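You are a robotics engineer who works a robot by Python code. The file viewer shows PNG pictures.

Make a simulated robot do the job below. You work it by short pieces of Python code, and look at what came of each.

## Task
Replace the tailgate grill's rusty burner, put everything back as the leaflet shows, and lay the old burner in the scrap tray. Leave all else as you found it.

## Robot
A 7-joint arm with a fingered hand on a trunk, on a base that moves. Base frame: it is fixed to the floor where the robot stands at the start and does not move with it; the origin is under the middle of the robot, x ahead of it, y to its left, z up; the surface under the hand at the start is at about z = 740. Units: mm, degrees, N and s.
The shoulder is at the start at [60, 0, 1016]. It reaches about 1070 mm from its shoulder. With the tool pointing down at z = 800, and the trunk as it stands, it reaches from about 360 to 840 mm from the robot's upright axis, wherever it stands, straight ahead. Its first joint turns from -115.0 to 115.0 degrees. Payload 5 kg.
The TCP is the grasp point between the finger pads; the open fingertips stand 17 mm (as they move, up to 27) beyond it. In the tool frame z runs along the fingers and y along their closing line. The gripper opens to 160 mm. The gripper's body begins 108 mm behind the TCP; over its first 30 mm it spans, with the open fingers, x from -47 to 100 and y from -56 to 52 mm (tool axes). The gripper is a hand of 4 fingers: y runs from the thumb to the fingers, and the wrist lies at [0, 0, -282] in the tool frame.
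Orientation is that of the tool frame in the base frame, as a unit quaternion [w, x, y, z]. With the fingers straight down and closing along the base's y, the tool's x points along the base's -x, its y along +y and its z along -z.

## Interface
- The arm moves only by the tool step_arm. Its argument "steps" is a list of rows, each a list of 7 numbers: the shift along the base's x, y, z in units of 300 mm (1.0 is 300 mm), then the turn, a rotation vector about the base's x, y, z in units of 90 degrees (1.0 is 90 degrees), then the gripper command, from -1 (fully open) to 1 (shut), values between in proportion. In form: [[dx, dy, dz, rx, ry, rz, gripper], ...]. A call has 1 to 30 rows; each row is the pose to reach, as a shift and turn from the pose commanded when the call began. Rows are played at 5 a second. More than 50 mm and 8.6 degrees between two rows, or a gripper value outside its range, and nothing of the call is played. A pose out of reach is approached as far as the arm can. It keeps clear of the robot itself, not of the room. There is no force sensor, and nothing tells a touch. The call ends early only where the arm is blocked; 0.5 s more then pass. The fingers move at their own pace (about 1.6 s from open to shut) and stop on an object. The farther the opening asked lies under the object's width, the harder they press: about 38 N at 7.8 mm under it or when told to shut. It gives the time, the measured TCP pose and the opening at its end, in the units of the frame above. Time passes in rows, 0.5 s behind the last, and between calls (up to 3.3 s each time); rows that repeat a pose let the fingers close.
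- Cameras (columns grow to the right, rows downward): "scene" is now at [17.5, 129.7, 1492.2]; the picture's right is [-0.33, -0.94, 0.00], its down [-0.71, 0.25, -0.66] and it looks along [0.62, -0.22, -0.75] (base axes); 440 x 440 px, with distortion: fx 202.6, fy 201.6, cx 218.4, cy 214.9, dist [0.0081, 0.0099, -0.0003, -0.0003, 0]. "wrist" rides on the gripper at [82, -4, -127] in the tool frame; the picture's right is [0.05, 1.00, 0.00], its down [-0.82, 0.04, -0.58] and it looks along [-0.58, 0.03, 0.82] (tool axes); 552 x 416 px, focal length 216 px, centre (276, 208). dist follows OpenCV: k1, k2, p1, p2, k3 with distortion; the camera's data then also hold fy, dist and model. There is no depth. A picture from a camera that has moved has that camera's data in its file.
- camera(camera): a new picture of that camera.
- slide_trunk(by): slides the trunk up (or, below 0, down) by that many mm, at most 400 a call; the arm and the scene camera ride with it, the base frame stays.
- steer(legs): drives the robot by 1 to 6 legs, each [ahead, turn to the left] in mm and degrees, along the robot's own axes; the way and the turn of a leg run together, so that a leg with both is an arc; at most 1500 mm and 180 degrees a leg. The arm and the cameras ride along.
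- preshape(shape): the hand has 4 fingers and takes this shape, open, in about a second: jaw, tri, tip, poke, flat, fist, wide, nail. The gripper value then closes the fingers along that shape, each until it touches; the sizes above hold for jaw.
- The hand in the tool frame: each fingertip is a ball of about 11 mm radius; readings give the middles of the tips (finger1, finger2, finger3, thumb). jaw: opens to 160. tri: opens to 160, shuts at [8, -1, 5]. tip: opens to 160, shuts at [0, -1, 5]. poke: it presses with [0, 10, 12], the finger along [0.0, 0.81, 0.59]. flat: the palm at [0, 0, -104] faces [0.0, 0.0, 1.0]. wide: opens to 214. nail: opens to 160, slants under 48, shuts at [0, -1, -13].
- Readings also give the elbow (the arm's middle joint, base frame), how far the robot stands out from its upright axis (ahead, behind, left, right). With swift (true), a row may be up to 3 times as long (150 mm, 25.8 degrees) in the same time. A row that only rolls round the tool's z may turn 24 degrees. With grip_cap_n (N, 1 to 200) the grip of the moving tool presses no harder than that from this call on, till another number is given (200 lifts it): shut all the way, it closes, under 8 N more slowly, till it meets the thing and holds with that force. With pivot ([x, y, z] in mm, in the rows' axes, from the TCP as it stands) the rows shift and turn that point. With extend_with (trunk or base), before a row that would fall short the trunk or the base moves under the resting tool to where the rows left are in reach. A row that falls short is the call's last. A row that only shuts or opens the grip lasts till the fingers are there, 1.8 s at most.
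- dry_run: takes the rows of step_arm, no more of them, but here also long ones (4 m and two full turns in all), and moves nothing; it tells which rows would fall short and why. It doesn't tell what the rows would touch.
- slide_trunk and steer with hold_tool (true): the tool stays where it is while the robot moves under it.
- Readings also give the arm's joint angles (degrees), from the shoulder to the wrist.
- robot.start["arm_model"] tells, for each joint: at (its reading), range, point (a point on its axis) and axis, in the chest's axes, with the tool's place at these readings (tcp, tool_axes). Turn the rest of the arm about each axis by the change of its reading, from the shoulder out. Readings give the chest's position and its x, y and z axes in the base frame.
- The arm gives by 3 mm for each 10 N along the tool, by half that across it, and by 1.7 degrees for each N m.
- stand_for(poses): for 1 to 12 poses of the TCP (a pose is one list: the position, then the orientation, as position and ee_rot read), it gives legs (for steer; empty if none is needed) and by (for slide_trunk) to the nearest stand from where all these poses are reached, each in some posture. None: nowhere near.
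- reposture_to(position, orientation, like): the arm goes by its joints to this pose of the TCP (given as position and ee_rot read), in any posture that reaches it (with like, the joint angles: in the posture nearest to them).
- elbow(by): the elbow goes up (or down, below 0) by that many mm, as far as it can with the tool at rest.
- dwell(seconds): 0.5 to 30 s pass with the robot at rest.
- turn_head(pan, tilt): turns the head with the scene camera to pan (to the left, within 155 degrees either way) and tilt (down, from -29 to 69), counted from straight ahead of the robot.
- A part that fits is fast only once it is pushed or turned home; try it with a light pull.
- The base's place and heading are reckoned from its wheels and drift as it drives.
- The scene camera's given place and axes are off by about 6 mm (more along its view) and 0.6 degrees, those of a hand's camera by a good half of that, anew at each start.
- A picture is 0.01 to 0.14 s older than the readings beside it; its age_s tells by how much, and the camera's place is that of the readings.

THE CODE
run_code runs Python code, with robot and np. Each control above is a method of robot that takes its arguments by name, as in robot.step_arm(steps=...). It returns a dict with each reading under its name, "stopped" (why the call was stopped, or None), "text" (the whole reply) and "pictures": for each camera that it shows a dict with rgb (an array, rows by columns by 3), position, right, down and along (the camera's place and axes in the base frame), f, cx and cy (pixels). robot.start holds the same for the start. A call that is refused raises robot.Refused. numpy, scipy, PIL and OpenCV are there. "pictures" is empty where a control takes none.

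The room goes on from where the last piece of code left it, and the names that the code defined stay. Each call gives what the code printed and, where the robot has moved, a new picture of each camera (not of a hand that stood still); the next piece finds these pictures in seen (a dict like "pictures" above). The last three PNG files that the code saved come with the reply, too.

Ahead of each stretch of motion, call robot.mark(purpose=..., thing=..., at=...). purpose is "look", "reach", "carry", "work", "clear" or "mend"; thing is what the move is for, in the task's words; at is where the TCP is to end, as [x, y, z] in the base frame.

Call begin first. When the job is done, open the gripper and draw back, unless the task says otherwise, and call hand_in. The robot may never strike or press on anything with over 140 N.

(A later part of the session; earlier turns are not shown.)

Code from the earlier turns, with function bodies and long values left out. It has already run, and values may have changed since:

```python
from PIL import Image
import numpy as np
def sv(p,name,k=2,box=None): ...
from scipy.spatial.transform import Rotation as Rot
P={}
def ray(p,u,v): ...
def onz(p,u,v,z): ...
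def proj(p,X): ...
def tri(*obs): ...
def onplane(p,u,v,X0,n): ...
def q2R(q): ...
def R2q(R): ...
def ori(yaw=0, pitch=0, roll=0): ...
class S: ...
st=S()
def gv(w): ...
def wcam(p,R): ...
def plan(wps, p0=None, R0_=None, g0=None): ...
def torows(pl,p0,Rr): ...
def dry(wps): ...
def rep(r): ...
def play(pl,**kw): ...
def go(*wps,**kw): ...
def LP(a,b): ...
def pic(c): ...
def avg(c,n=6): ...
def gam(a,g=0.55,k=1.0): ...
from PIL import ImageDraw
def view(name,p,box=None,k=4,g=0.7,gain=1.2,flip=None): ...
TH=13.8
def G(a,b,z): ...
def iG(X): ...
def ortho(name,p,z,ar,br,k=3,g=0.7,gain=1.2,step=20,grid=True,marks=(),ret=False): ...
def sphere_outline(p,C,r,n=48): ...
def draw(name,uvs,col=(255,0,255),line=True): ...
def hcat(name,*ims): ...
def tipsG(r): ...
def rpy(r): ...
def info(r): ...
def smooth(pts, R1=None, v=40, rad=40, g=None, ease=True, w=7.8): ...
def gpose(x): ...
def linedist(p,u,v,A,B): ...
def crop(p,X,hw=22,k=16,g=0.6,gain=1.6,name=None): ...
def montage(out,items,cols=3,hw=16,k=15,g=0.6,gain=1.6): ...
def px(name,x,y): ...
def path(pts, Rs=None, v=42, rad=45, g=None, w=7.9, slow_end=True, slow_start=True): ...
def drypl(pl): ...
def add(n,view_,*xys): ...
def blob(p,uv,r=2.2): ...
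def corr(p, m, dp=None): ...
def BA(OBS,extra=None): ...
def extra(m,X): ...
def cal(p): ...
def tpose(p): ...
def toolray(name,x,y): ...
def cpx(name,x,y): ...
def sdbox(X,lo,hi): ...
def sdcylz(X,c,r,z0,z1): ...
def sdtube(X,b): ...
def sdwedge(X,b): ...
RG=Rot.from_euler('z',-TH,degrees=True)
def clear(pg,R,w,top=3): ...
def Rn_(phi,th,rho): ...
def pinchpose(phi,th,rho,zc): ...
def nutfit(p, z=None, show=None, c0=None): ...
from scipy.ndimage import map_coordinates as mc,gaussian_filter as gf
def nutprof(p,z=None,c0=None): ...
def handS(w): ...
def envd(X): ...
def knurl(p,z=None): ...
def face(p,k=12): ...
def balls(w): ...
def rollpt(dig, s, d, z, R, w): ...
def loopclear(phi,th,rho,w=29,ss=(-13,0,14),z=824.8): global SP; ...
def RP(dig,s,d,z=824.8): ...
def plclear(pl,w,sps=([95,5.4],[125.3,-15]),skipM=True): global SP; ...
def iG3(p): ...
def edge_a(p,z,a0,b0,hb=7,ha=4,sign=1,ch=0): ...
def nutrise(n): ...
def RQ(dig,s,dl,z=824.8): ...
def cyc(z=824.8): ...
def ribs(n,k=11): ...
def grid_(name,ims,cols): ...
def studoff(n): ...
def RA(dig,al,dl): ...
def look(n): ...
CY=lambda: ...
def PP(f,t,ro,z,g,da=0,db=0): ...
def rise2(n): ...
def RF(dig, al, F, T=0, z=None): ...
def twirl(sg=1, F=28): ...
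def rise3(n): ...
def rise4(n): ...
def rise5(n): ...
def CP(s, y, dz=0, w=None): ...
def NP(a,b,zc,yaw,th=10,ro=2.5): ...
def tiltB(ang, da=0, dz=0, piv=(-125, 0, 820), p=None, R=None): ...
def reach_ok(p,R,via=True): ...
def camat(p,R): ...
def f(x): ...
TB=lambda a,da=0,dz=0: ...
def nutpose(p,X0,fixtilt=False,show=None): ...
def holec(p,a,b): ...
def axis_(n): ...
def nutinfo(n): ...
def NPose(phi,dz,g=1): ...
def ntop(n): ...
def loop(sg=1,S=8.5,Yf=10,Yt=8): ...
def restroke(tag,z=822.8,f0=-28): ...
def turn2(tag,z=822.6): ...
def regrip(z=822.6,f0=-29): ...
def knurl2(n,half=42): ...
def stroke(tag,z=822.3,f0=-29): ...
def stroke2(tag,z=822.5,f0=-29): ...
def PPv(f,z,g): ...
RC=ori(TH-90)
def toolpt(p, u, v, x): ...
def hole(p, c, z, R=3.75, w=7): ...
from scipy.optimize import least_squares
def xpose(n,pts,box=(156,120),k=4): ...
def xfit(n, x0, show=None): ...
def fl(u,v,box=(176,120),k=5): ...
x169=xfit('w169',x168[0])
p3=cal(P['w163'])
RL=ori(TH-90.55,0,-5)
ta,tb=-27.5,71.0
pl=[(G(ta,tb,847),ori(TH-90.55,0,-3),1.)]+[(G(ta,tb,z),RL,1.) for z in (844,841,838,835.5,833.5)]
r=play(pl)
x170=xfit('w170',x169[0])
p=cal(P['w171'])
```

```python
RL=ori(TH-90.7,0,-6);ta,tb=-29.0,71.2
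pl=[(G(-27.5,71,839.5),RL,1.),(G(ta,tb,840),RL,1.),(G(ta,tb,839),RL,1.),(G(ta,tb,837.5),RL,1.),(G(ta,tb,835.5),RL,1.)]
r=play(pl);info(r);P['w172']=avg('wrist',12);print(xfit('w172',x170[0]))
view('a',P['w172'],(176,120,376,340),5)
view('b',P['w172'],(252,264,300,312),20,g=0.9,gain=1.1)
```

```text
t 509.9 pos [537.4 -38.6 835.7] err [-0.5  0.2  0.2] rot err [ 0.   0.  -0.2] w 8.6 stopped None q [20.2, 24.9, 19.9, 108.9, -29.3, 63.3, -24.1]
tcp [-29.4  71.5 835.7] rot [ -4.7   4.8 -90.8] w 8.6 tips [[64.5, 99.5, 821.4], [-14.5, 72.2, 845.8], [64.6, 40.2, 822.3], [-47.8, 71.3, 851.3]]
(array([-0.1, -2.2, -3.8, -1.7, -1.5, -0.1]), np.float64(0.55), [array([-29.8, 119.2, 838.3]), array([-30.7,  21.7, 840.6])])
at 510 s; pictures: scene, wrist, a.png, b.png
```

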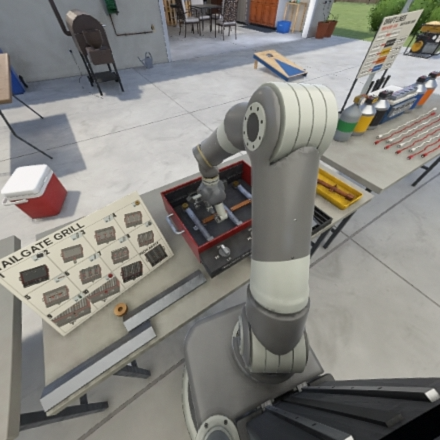

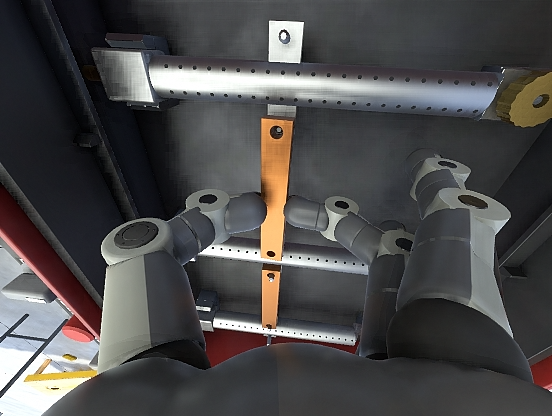

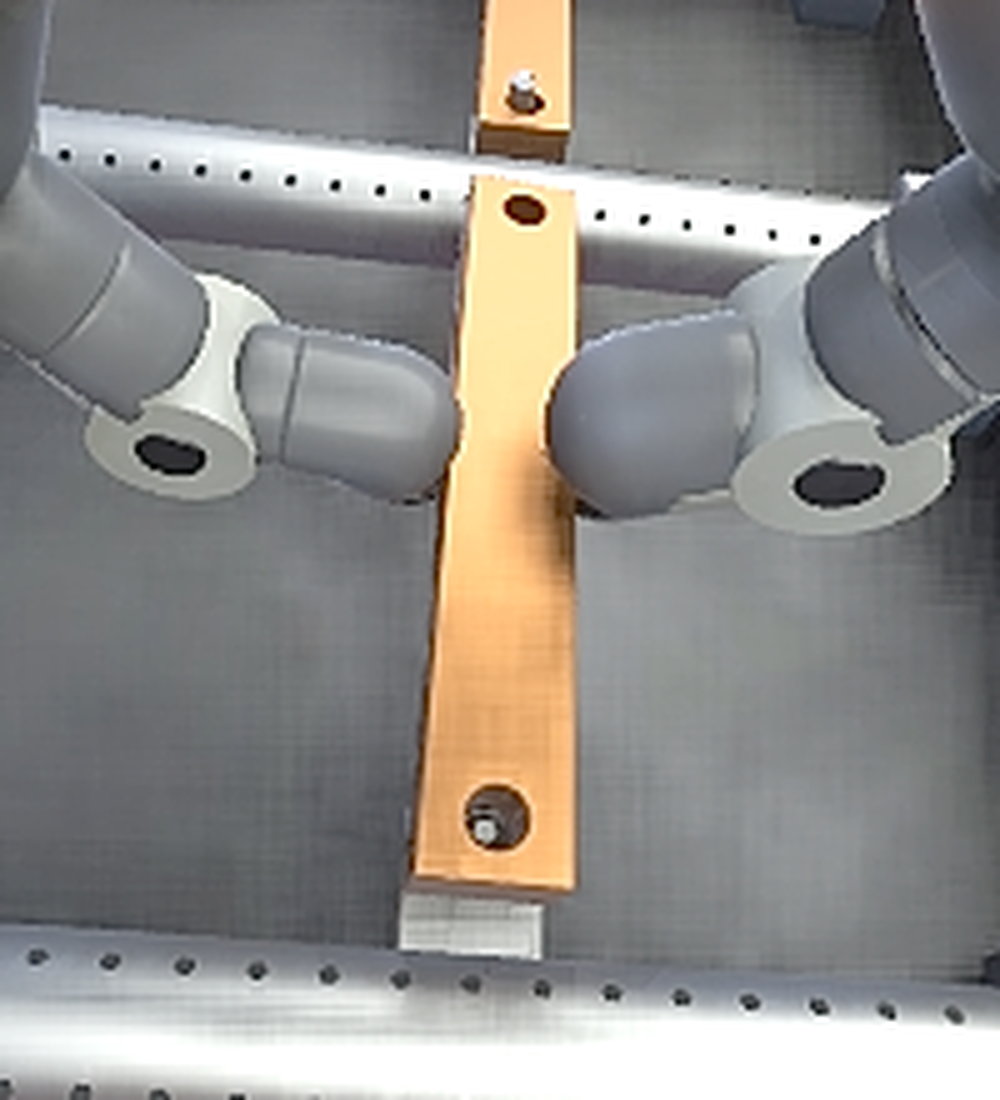

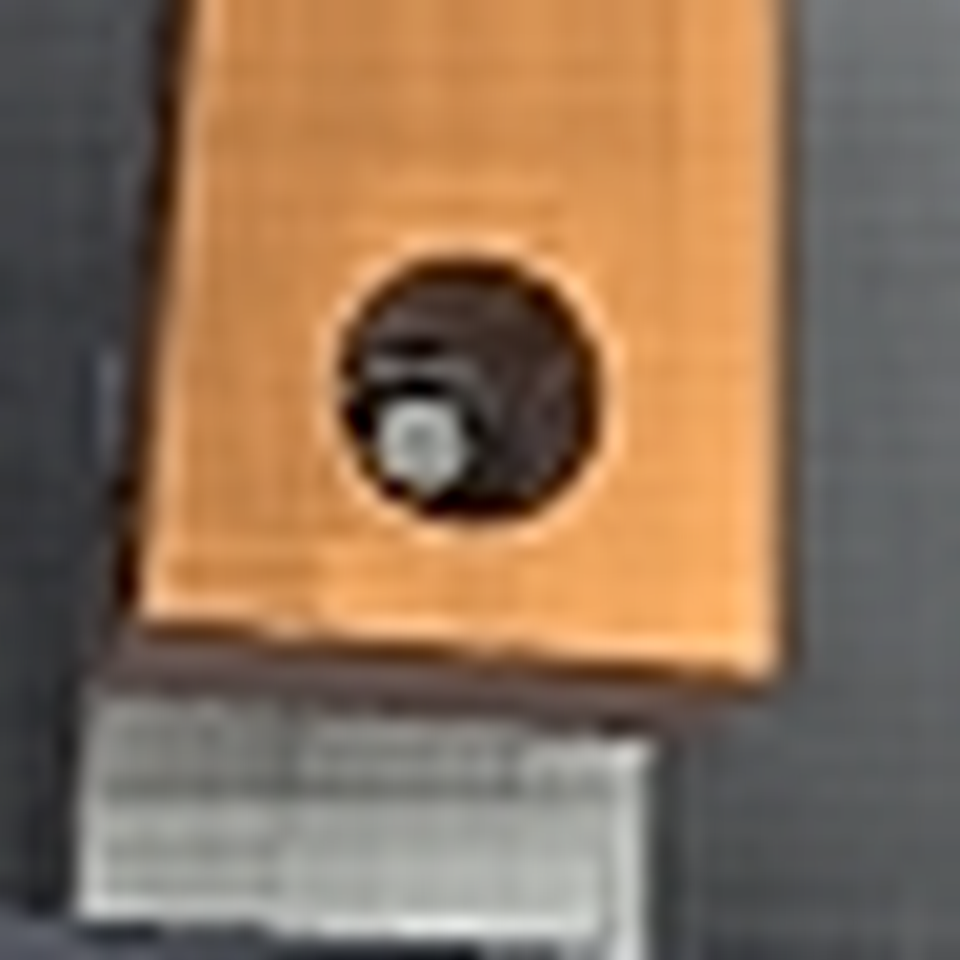

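```python
ta=-28.5
pl=[(G(ta,tb,z),RL,1.) for z in (833,830.5,828,826)]
r=play(pl);info(r);P['w173']=avg('wrist',8);print(xfit('w173',[0,-2.2,-3.8,-6,-1,0]))
view('a',P['w173'],(176,120,376,340),5)
```

```text
t 511.0 pos [539.9 -39.7 826.9] err [ 1.6 -1.   0.9] rot err [ 0.   0.  -0.2] w 8.5 stopped None q [19.8, 25.9, 19.6, 109.1, -29.3, 61.9, -23.1]
tcp [-27.2  69.8 826.9] rot [ -4.7   4.8 -90.8] w 8.5 tips [[66.6, 97.8, 812.6], [-12.4, 70.6, 837.0], [66.7, 38.5, 813.5], [-45.6, 69.7, 842.5]]
(array([  0.4,  -2.3,  -5. , -14.1,  -0.3,  -0.2]), np.float64(0.38), [array([-28.8, 120.6, 831.3]), array([-29.6,  23. , 832. ])])
at 511 s; pictures: scene, wrist, a.png
```

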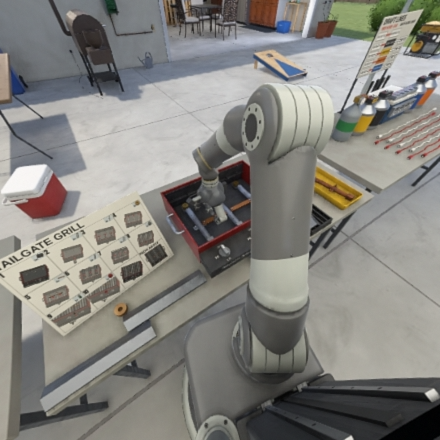

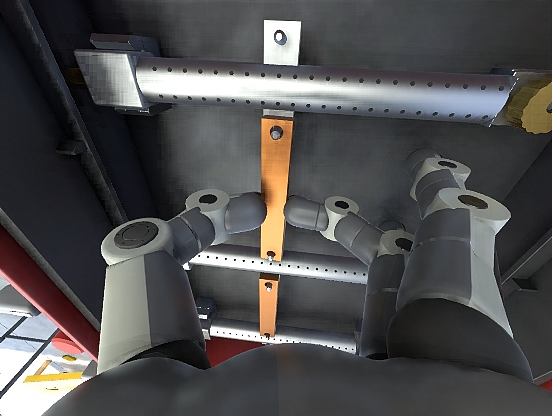

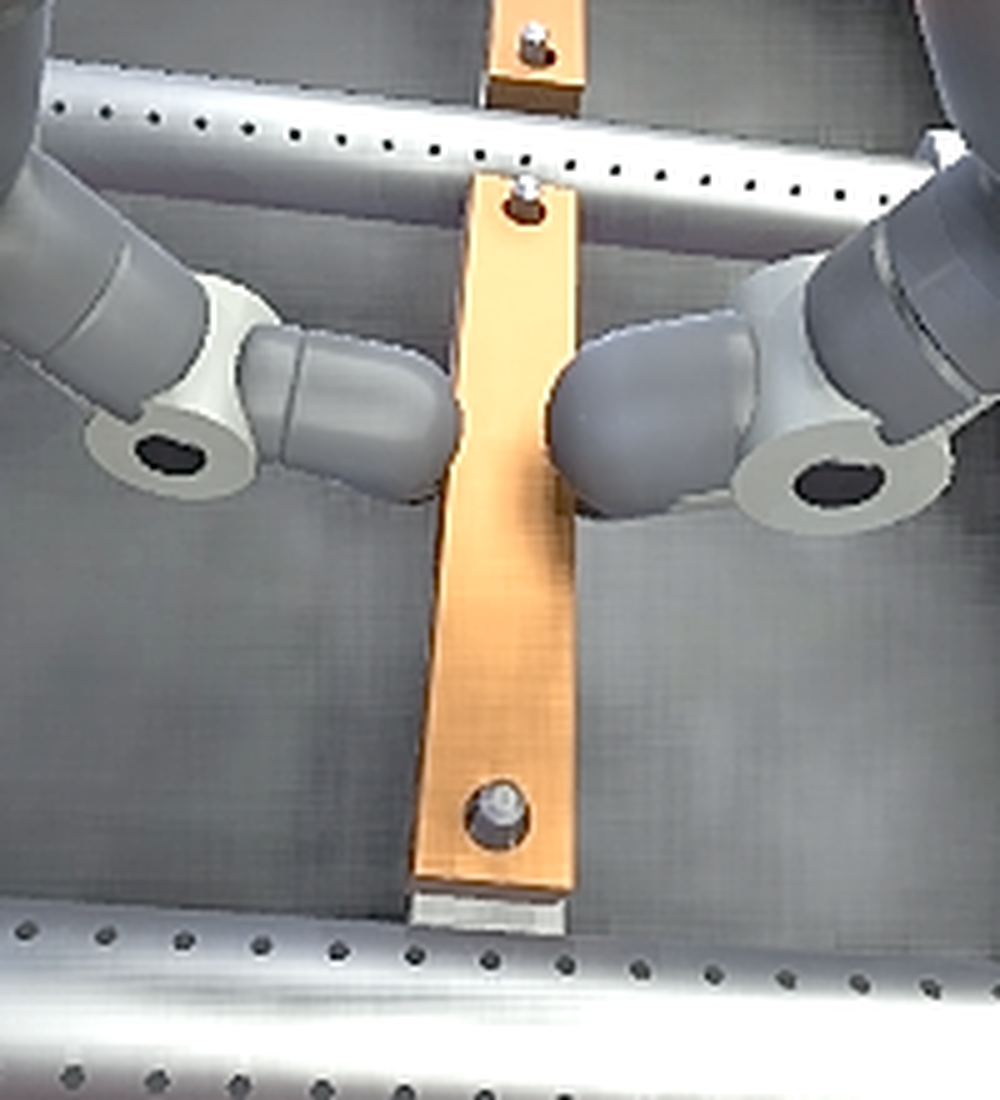

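```python
for R_ in (ori(TH-90),ori(TH-90,0,2),ori(TH-90,0,-2)):
    print(drypl([(G(-190,375,860),R_,0),(G(-190,375,800),R_,0),(G(-190,375,757),R_,0)]))
print(robot.dry_run(steps=torows([(G(-190,375,757),ori(TH-90),0)],st.p,st.R))['text'][:600])
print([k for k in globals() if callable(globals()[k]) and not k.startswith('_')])
P['s16']=avg('scene',6)
view('a',P['s16'],(0,150,300,440),3)
```

```text
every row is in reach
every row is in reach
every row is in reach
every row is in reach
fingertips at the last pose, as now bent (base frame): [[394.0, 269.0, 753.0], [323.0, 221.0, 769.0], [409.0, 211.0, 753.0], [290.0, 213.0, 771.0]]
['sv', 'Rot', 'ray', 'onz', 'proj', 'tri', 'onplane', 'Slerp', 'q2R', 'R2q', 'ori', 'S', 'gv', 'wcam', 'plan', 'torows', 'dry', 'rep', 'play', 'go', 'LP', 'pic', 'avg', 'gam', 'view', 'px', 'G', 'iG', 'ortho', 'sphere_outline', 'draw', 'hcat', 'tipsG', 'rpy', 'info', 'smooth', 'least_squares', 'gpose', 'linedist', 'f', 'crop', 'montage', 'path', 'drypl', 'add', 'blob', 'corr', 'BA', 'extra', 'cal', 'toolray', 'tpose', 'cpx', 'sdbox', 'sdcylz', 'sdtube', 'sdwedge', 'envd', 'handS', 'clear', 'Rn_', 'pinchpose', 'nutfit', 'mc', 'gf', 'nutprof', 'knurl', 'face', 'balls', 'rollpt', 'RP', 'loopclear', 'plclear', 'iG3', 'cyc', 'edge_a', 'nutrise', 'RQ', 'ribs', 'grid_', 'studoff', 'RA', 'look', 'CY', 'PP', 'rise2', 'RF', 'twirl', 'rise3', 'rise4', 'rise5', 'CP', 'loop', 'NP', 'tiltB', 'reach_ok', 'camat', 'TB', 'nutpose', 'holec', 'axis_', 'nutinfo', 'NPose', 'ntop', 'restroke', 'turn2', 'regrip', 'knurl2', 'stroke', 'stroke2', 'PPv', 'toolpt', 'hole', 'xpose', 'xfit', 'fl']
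at 511 s; pictures: scene, wrist, a.png
```

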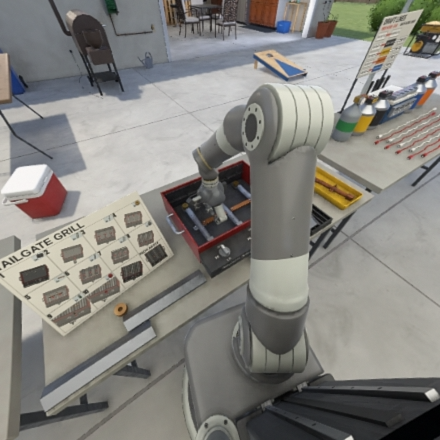

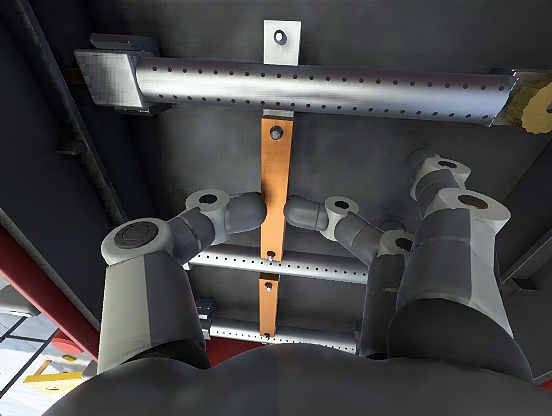

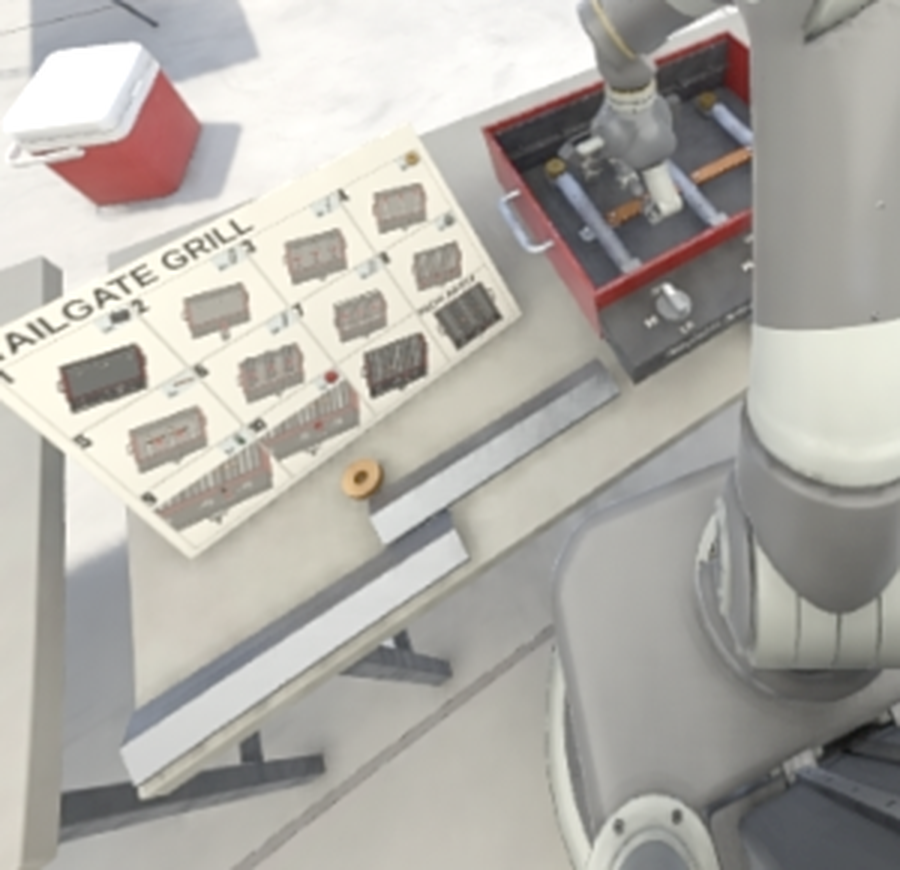

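```python
robot.mark(purpose='clear',thing='left crossover',at=G(-30,72,900).tolist())
r=play([(st.p,RL,gv(28))]*2+[(G(-28.5,71.2,838),RL,gv(28)),(G(-29,72,862),ori(TH-90.3,0,-3),gv(28))]);info(r);P['w174']=avg('wrist',6)
print(xfit('w174',[0,-1,31,-3,0,0]))
view('b',P['w174'],(176,120,376,340),4)
robot.mark(purpose='reach',thing='left tent',at=G(-190,375,759).tolist())
pl=path([G(-40,90,930),G(-175,345,925),G(-190,375,850)],Rs=[RC,RC,RC],v=46,rad=45,slow_start=False)
print(len(pl),drypl(pl))
for p,R,g in pl: print(iG3(p).round(0),end=' ')
r=play(pl);info(r)
r=robot.preshape(shape='jaw');st.g=-1;info(r);P['w175']=avg('wrist',8)
view('a',P['w175'],None,2)
hcat('c',ortho(None,cal(P['w175']),752,(-240,-140),(210,540),k=3.5,step=10))
```

```text
t 513.4 pos [538.4 -37.6 862.8] err [0.7 0.4 0.8] rot err [-0.  -0.1  0.2] w 27.6 stopped None q [21.7, 20.8, 20.8, 110.5, -26.9, 62.2, -26.1]
tcp [-28.2  72.2 862.8] rot [ -2.3   2.2 -90. ] w 27.6 tips [[97.7, 102.8, 872.0], [-2.3, 72.2, 872.6], [94.1, 41.8, 869.0], [-54.9, 72.6, 878.1]]
(array([-0.4, -0.4, 31.6, -3.4, -1.2,  0.5]), np.float64(0.44), [array([-29.1, 119.8, 828.5]), array([-30.1,  22.2, 830.5])])
12 every row is in reach
[-36.  83. 902.] [-50. 109. 928.] [-70. 146. 929.] [-89. 183. 928.] [-109.  220.  927.] [-128.  257.  927.] [-148.  294.  926.] [-167.  330.  921.] [-181.  357.  894.] [-186.  367.  869.] [-189.  373.  856.] [-190.  375.  850.] t 516.3 pos [309.8 216.  850.3] err [ 0.8 -1.9  0.3] rot err [ 0.1 -0.1 -0.2] w 27.7 stopped None q [2.8, 0.5, 43.9, 138.6, -13.1, 47.8, 15.4]
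tcp [-189.7  373.   850.3] rot [  0.1  -0.  -90.2] w 27.7 tips [[-64.4, 403.4, 866.0], [-164.3, 372.9, 861.4], [-67.9, 342.4, 862.8], [-217.1, 373.4, 864.2]]
tcp [-190.1  373.4  850. ] rot [  0.1  -0.  -90.2] w 159.0 tips [[-99.0, 403.5, 844.3], [-101.3, 373.4, 842.8], [-97.8, 342.8, 844.0], [-279.1, 374.3, 844.8]]
at 517 s; pictures: scene, wrist, b.png, a.png, c.png
```

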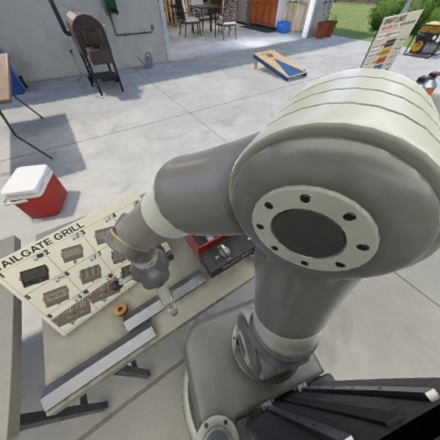

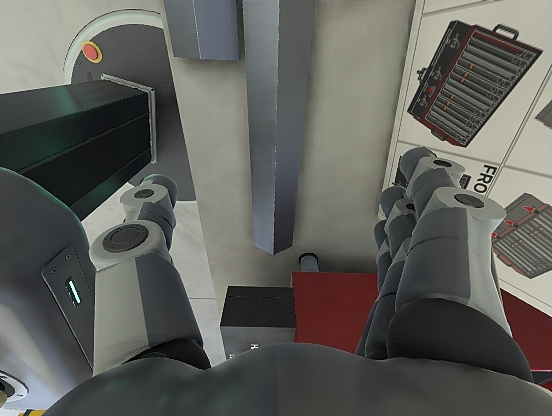

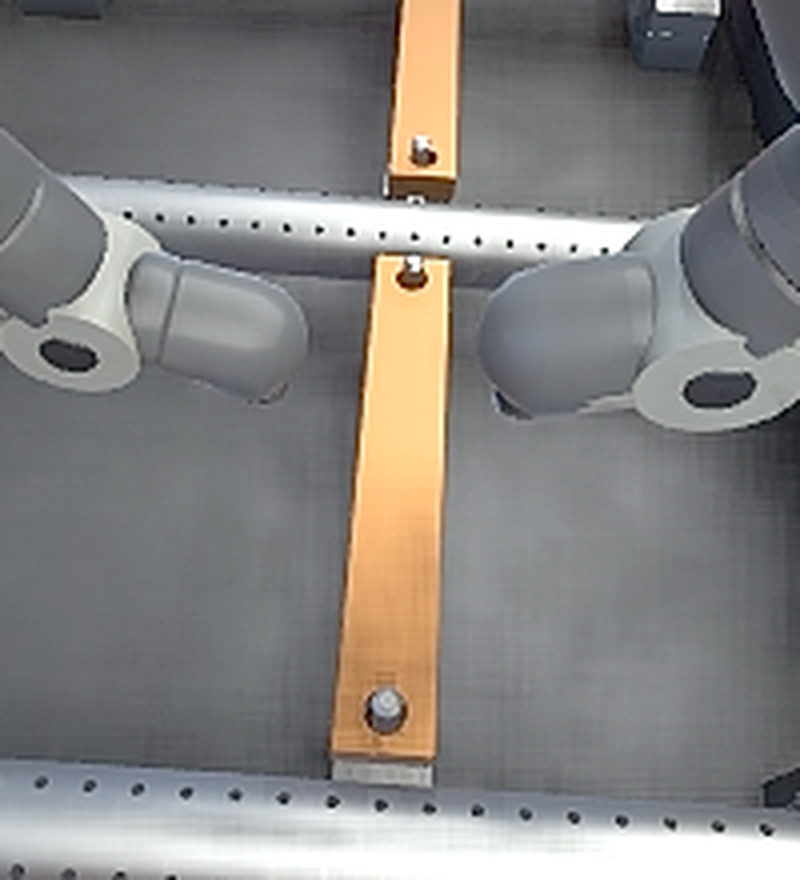

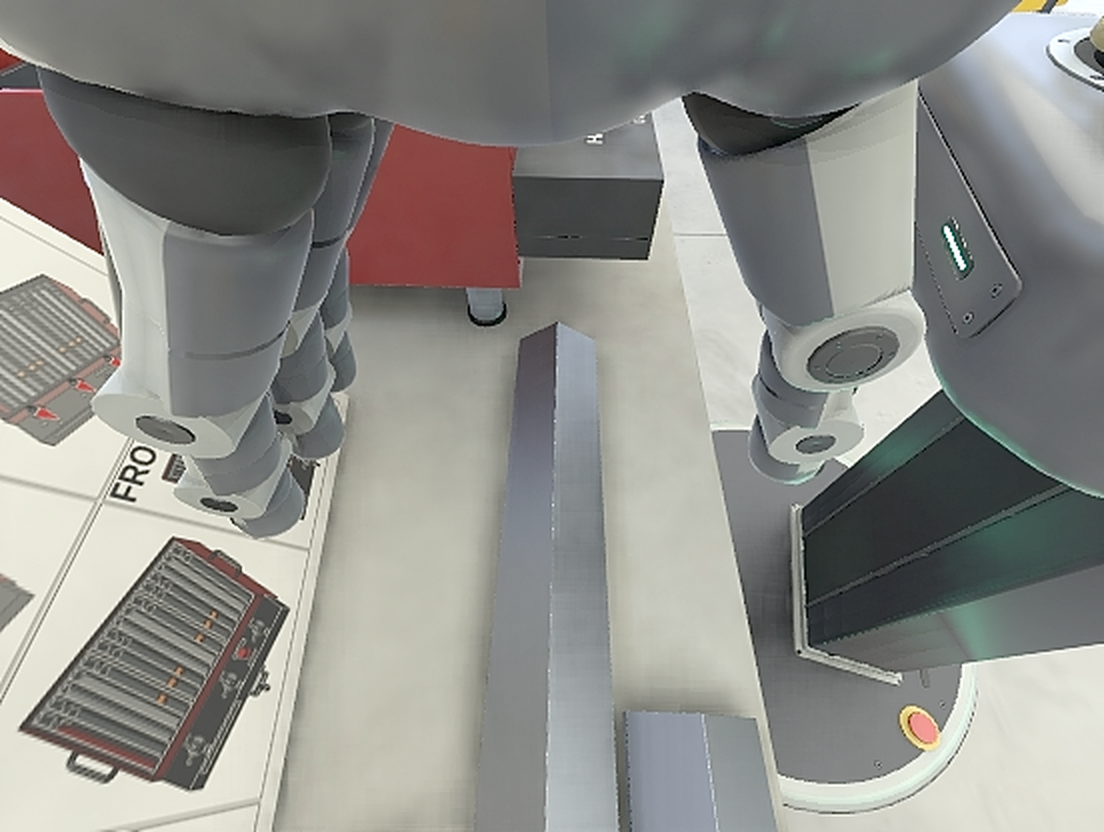

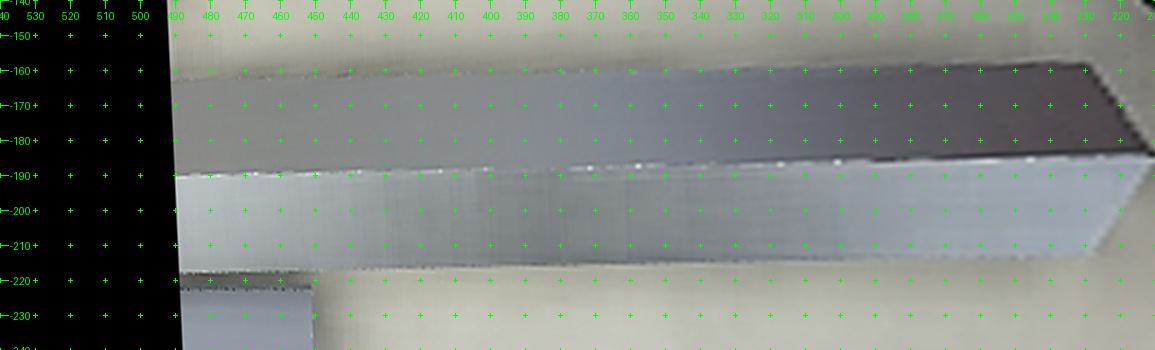

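```python
RT=ori(TH-88.95);tg=G(-187.3,374.5,757)
pl=path([G(-187.3,374.5,764)],Rs=[RT],v=24,g=gv(72))+[(G(-187.3,374.5,759.5),RT,gv(68)),(tg,RT,gv(68))]
print(len(pl),drypl(pl))
r=play(pl,grip_cap_n=25);info(r)
P['w176']=avg('wrist',6);hcat('c',ortho(None,cal(P['w176']),752,(-240,-140),(210,490),k=4,step=10))
```

```text
9 every row is in reach
t 519.5 pos [311.8 217.2 759.1] err [ 0.  -0.8  2.1] rot err [-0.2 -0.3 -0.2] w 55.4 stopped None q [-5.0, 17.8, 38.0, 141.3, -32.9, 30.9, 41.9]
tcp [-187.5  373.7  759.1] rot [ -0.   -0.4 -89.2] w 55.4 tips [[-149.3, 403.4, 752.8], [-148.7, 373.9, 753.3], [-148.9, 344.2, 752.9], [-225.2, 373.3, 755.0]]
at 520 s; pictures: scene, wrist, c.png
```

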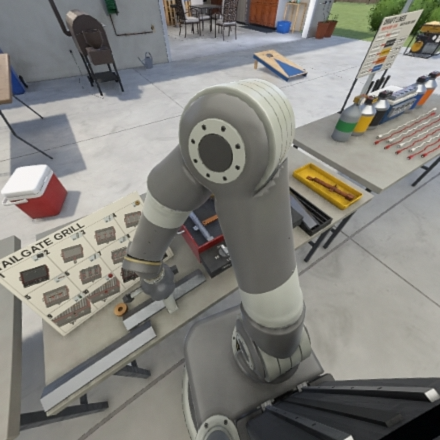

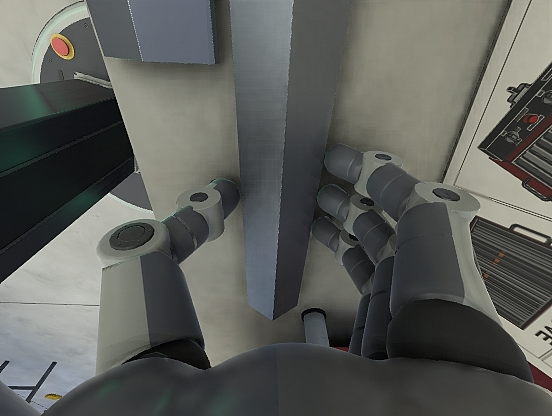

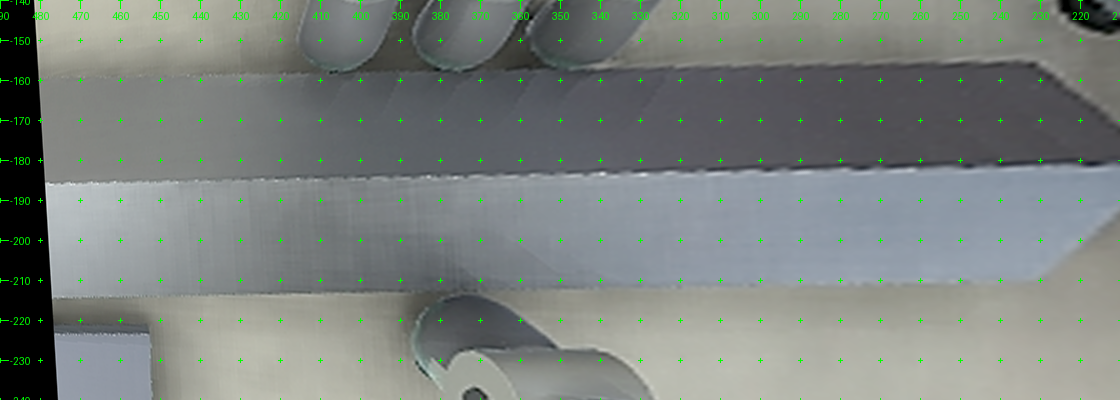

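```python
r=play([(tg,RT,1.)]*3);info(r)
robot.mark(purpose='carry',thing='left tent',at=G(0,140,861).tolist())
r=play([(tg+[0,0,dz],RT,1.) for dz in (3,9,18,30)]);info(r);P['w177']=avg('wrist',8)
view('a',P['w177'],None,2)
```

```text
t 520.9 pos [313.  218.  757.8] err [ 1.2 -0.   0.8] rot err [-0.2 -0.3 -0.2] w 51.6 stopped None q [-4.9, 17.8, 38.0, 141.2, -32.9, 31.0, 41.7]
tcp [-186.1  374.2  757.8] rot [ -0.   -0.4 -89.2] w 51.6 tips [[-149.8, 404.5, 751.1], [-150.1, 374.0, 752.3], [-150.0, 345.2, 752.1], [-223.2, 373.8, 753.9]]
t 522.2 pos [313.3 218.2 786.4] err [ 1.5  0.2 -0.6] rot err [-0.1  0.1 -0.1] w 51.4 stopped None q [-0.2, 13.1, 42.8, 140.5, -26.6, 36.1, 33.4]
tcp [-185.8  374.3  786.4] rot [ -0.1   0.  -89.1] w 51.4 tips [[-149.6, 404.7, 779.6], [-149.8, 374.2, 780.7], [-149.6, 345.4, 780.4], [-222.9, 373.9, 782.7]]
at 522 s; pictures: scene, wrist, a.png
```

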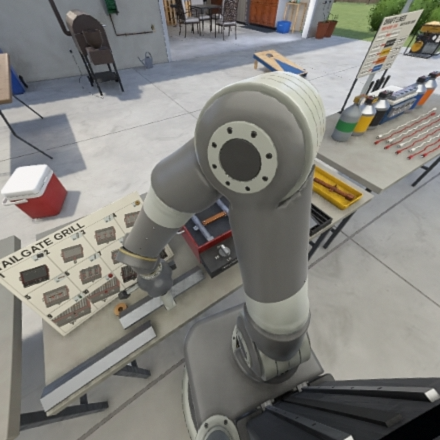

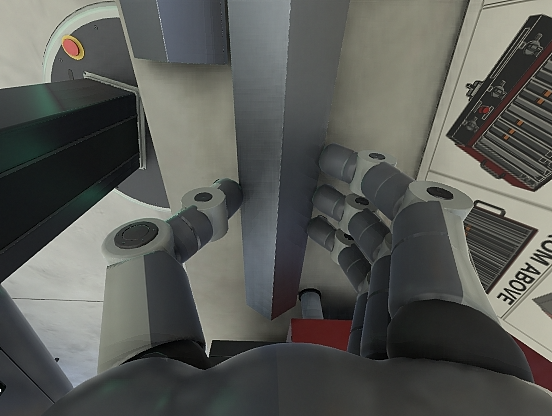

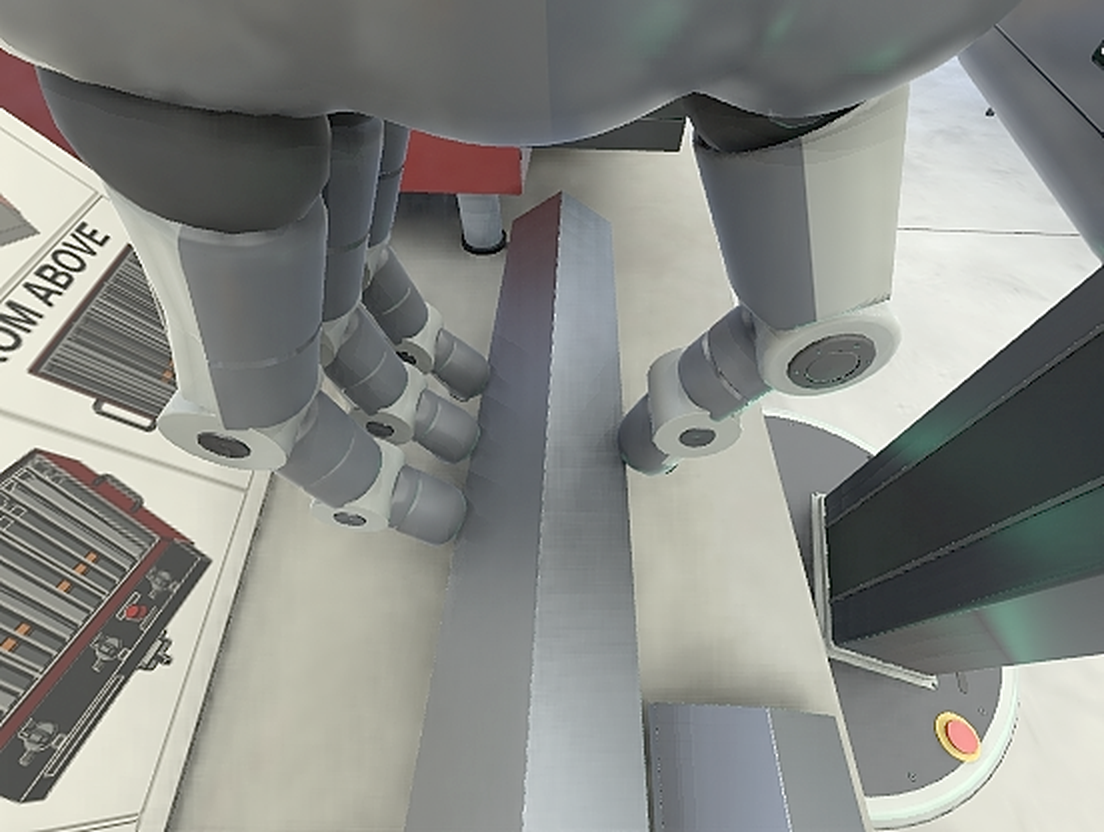

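```python
TW,THT,TL=27.2,17.5,145.
def tfit(n,x0=(0,-.5,6,0,0,0),show=None,near=True):
    p=cal(P[n]);tp,tR=tpose(P[n]);im=gf(np.sqrt(P[n]['rgb'].astype(float)),(0.6,0.6,0))
    pts=[];nr=[]
    for x in list(np.arange(-138,-50,6.))+list(np.arange(46,100,4.)):
        for s in (1,-1): pts.append([x,s*TW,0]);nr.append([0,s,0])
    for x in np.arange(-138,98,8.): pts.append([x,0,-THT]);nr.append([0,1,0])
    for s in (1,-1):
        for t in np.linspace(.15,.85,8): pts.append([-TL,s*TW*t,-THT*(1-t)]);nr.append([-2,0,0])
    pts=np.array(pts);nr=np.array(nr,float);x=np.array(x0,float)
    W=lambda x,Q: tp+tR.apply(Rot.from_rotvec(np.radians(x[3:6])).apply(Q)+x[:3])
    for it in range(5):
        u0=proj(p,W(x,pts));d=proj(p,W(x,pts+nr*.5))-u0;d/=np.linalg.norm(d,axis=1)[:,None];tt=np.arange(-2,2.01,.05)*(1 if it>1 else 2)
        S=u0[:,None]+d[:,None]*tt[None,:,None]-.5
        g=sum(np.gradient(mc(im[...,c],[S[...,1],S[...,0]],order=3,mode='nearest'),axis=1)**2 for c in range(3));m=u0+d*tt[g.argmax(1)][:,None]
        ok=(u0[:,1]>3)&(u0[:,1]<412)
        s=least_squares(lambda x:(((proj(p,W(x,pts))-m)*d).sum(1))[ok],x,loss='soft_l1',f_scale=.3);x=s.x
    if show:
        k=4;a=gam(P[n],.7,1.2);I=Image.fromarray(a).resize((552*k,416*k),Image.BICUBIC);D=ImageDraw.Draw(I)
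        for u,v in proj(p,W(x,pts)): D.ellipse([u*k-1.5,v*k-1.5,u*k+1.5,v*k+1.5],fill=(255,0,0))
        I.crop((190*k,0,370*k,340*k)).rotate(90,expand=True).save(show+'.png')
    return x.round(2),round(float(np.std(s.fun)),2),'ends',[iG3(q).round(1).tolist() for q in W(x,np.array([[TL,0,0],[-TL,0,0]]))]
for n,z in (('w175',98),('w176',7),('w177',6)): print(n,tfit(n,(0,2 if n!='w177' else 1,z,0,0,-1 if n=='w175' else 0),show='a'))
hcat('b',ortho(None,cal(P['w174']),844,(-160,-125),(-60,190),k=5,step=10,g=.55),)
hcat('c',ortho(None,cal(P['w146']),844,(125,160),(-130,130),k=5,step=10,g=.55),)
```

```text
w175 (array([ 2.5, -0.4, 92.8,  0.3,  1.4, -1.3]), 0.54, 'ends', [[-190.9, 519.2, 760.2], [-185.1, 229.4, 752.6]])
w176 (array([ 5. ,  2. ,  4.2,  0.4, -0. , -0.2]), 0.33, 'ends', [[-187.8, 523.8, 753.8], [-182.8, 233.9, 753.6]])
w177 (array([ 5.1,  0.7,  4.4,  0.4, -0.1, -0.1]), 0.39, 'ends', [[-186.9, 524.1, 781.8], [-182.2, 234.2, 782.1]])
at 522 s; pictures: a.png, b.png, c.png
```

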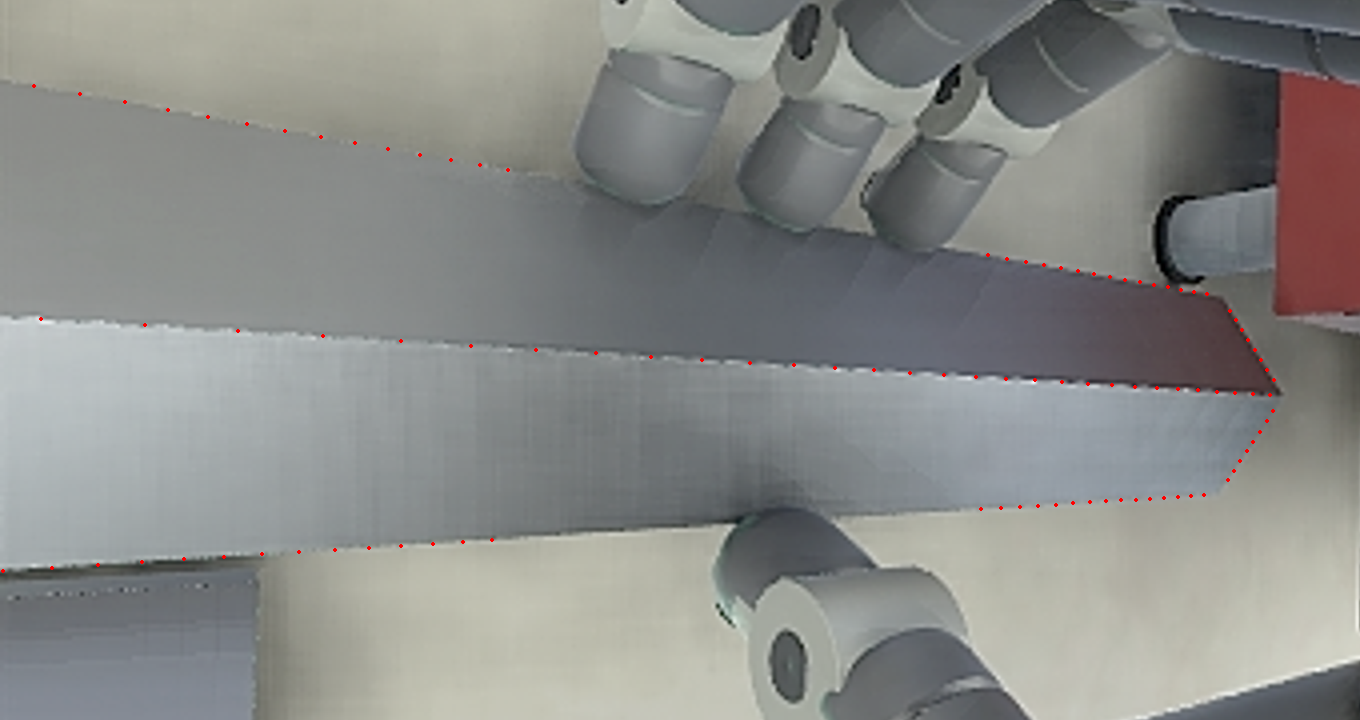

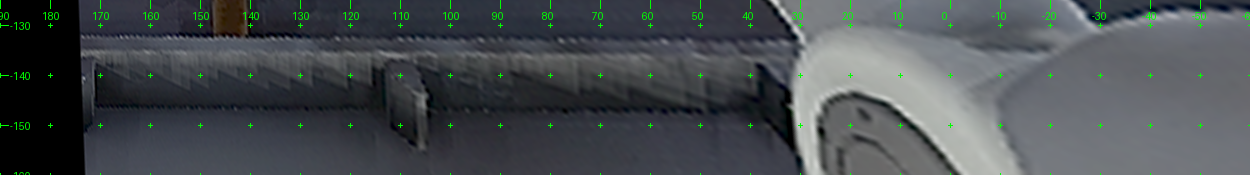

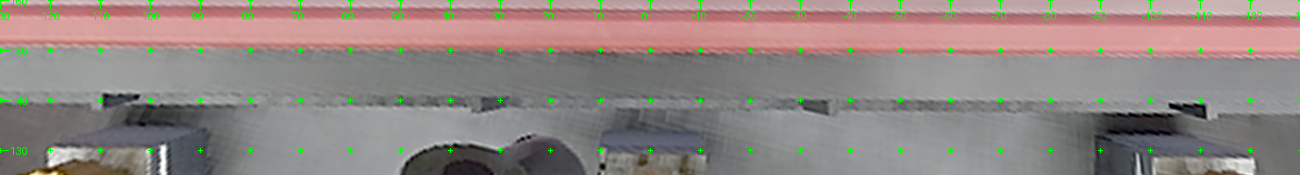

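```python
for nm,u,v,xs in [('PIP hub',222,443,(40,42,44)),('PIP outer',158,420,(40,42,44)),('DIP hub',350,519,(39,41,43)),('DIP outer',310,510,(39,41,43)),('T hub',830,362,(13,15,17)),('T outer',902,335,(13,15,17)),('T dip',697,437,(12,14)),('T dip outer',742,425,(12,14))]:
    print(nm,[toolpt(P['w177'],u,v,x).tolist() for x in xs])
for i in range(10,45):
    n='w%d'%i
    if n in P:
        tp,tR=tpose(P[n]);g3=iG3(tp)
        if 850<g3[2]<965 and abs(g3[0])<20: 
            e=(RG*tR).as_matrix();print(n,g3.round(1),'roll %.1f'%np.degrees(np.arcsin(e[2,1])),'yaw %.0f'%np.degrees(np.arctan2(-e[1,0],-e[0,0])))
```

```text
PIP hub [[40.0, 67.1, -50.1], [42.0, 63.9, -53.5], [44.0, 60.7, -56.9]]
PIP outer [[40.0, 74.9, -58.0], [42.0, 71.3, -61.1], [44.0, 67.8, -64.2]]
DIP hub [[39.0, 56.8, -7.4], [41.0, 54.1, -12.6], [43.0, 51.4, -17.8]]
DIP outer [[39.0, 66.1, -12.9], [41.0, 63.0, -17.9], [43.0, 59.9, -22.9]]
T hub [[13.0, -66.3, -51.9], [15.0, -64.6, -54.0], [17.0, -62.9, -56.1]]
T outer [[13.0, -77.0, -60.9], [15.0, -74.9, -62.8], [17.0, -72.9, -64.6]]
T dip [[12.0, -45.0, -16.5], [14.0, -43.9, -19.5]]
T dip outer [[12.0, -56.0, -23.6], [14.0, -54.6, -26.5]]
w10 [  1.7 -12.6 916.6] roll -2.5 yaw 0
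w11 [  0.4 -14.1 906.2] roll -2.0 yaw 0
w12 [  1.7 -16.9 913.7] roll 5.7 yaw 0
w13 [  0.5  12.  913.6] roll 2.0 yaw 0
w14 [  0.2  13.4 925.3] roll 1.5 yaw 0
w15 [  -0.7 -127.6  916. ] roll 0.1 yaw 0
w16 [  -0.6 -129.1  900.1] roll 1.3 yaw 0
w17 [   2.3 -128.2  938.7] roll 1.0 yaw 0
w20 [ -0.4   7.1 923.3] roll 5.4 yaw -0
w21 [ -1.3   2.1 944.4] roll 2.9 yaw -0
w22 [ -1.3   2.1 944.4] roll 2.9 yaw -0
w23 [ -1.3   2.  944.5] roll 2.9 yaw -0
w24 [  1.6 -52.  907. ] roll 7.2 yaw 0
w25 [  1.1 -36.4 936.6] roll 1.1 yaw 0
w27 [  1.3 108.7 922.9] roll 0.6 yaw -0
w28 [  0.4 107.1 918.8] roll 0.3 yaw -0
w31 [  0.1   0.7 858.1] roll 1.4 yaw -0
w32 [  1.9  -0.7 927.2] roll 1.3 yaw -0
w36 [   1.6 -136.9  884.4] roll -0.1 yaw -0
w37 [   2.5 -136.9  926.4] roll 0.5 yaw 0
w40 [ -0.2 138.2 885.9] roll 4.1 yaw 0
w41 [  0.5 142.2 928.3] roll 4.2 yaw 0
at 522 s; pictures: none, as the robot has not moved
```

```python
LQ=np.array([[-50,282,740],[-115,694,740],[33,721,1002],[101,307,1002.]])
def leafd(X):
    o=LQ[0];e1=LQ[1]-o;e2=LQ[3]-o;A=np.stack([e1,e2],1);uv=np.clip(np.linalg.lstsq(A,(X-o).T,rcond=None)[0].T,0,1);return np.linalg.norm(X-(o+uv@A.T),axis=1)
def carryclear(pl,L=145,Wd=27.5,zr=(-14,18),skip=0):
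    Q=np.array([[x,y,z] for x in np.linspace(-L,L,11) for y in (-Wd,0,Wd) for z in zr]+[[x,y,z] for x in (-50,50) for y in (-85,85) for z in (-60,-110)]+[[105,0,-130]])
    o=[]
    for j,(p,R,g) in enumerate(pl):
        X=iG3(p)+(RG*R).apply(Q)
        o.append((round(leafd(X).min()),round(sdbox(X,[-163,-214,760],[163,216,899]).min()),round(sdbox(X,[-250,-214,760],[-160,216,850]).min()),round(sdbox(X,[-60,214,850],[60,255,885]).min()),round((np.hypot(X[:,0]+542,X[:,1]-237)).min())))
    return np.array(o)
RB=ori(TH-180)
pl=path([G(-183,385,860),G(-170,340,945),G(-105,165,945),G(1,139.5,943),G(1,139.5,918)],Rs=[RT,ori(TH-92),ori(TH-118),RB,RB],v=42,rad=45)
print(len(pl),drypl(pl));cc=carryclear(pl)
for (p,R,g),c in zip(pl,cc): print(iG3(p).round(0),c)
```

```text
20 every row is in reach
[-186.  377.  801.] [ 85  16  15  84 285]
[-185.  380.  829.] [ 97  20  19  86 288]
[-181.  377.  869.] [114  17  16  92 290]
[-176.  361.  905.] [127   0  37  90 290]
[-168.  335.  935.] [136  18  67  89 292]
[-155.  300.  945.] [122  28  77  84 297]
[-141.  262.  945.] [105  28  77  69 307]
[-127.  224.  945.] [ 88  28  77  50 320]
[-111.  188.  945.] [ 69  28  77  42 338]
[-95. 170. 945.] [ 48  28  77  42 354]
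[-83. 163. 945.] [ 47  28  77  42 366]
[-71. 157. 944.] [ 41  27  76  41 379]
[-58. 154. 944.] [ 42  27  76  41 377]
[-45. 151. 944.] [ 61  27  76  41 377]
[-32. 147. 944.] [ 84  27  76  42 381]
[-19. 144. 943.] [101  26  75  48 387]
[ -7. 142. 943.] [ 93  26  75  57 396]
[ -1. 140. 938.] [ 90  21  71  58 402]
[  1. 139. 924.] [ 86   7  58  52 404]
[  1. 139. 918.] [ 84   1  52  49 404]
at 522 s; pictures: scene, wrist
```

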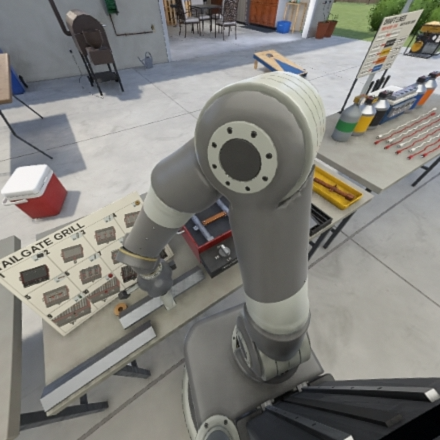

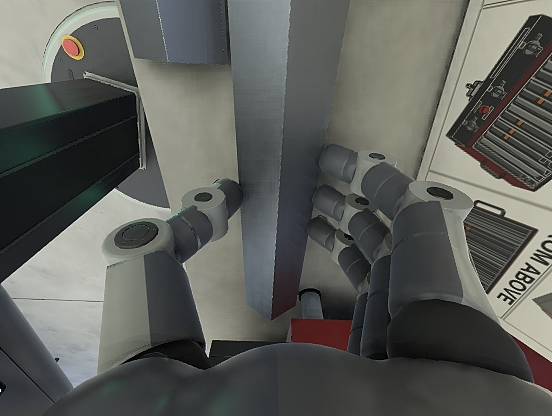

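```python
pl=path([G(-182,392,860),G(-176,388,950),G(-112,165,948),G(-1,139.8,945),G(-1,139.8,911)],Rs=[RT,ori(TH-91),ori(TH-118),RB,RB],v=44,rad=36)
print(len(pl),drypl(pl));cc=carryclear(pl);print(cc[:-2].min(0))
r=play(pl);info(r);P['w178']=avg('wrist',8)
print(tfit('w178',(5,.7,4.4,.4,0,0)))
view('a',P['w178'],None,2)
view('b',P['w178'],(216,40,336,130),8,g=0.55)
```

```text
20 every row is in reach
[ 43  16  17  43 286]
t 526.8 pos [549.6  35.8 909.9] err [ 0.9  1.3 -1.1] rot err [-0.1 -0.1 -0.1] w 51.5 stopped None q [17.0, 16.8, 24.5, 108.3, -26.5, 66.4, 69.4]
tcp [  0.2 140.8 909.9] rot [ -0.2   0.2 179.9] w 51.5 tips [[29.9, 104.0, 903.3], [-0.6, 104.8, 904.4], [-30.5, 106.0, 904.3], [0.5, 177.9, 906.0]]
(array([ 5.3,  0.5,  4.3, -0.8, -0.3,  0.1]), 0.56, 'ends', [[152.1, 138.0, 905.0], [-137.9, 138.7, 906.1]])
at 527 s; pictures: scene, wrist, a.png, b.png
```

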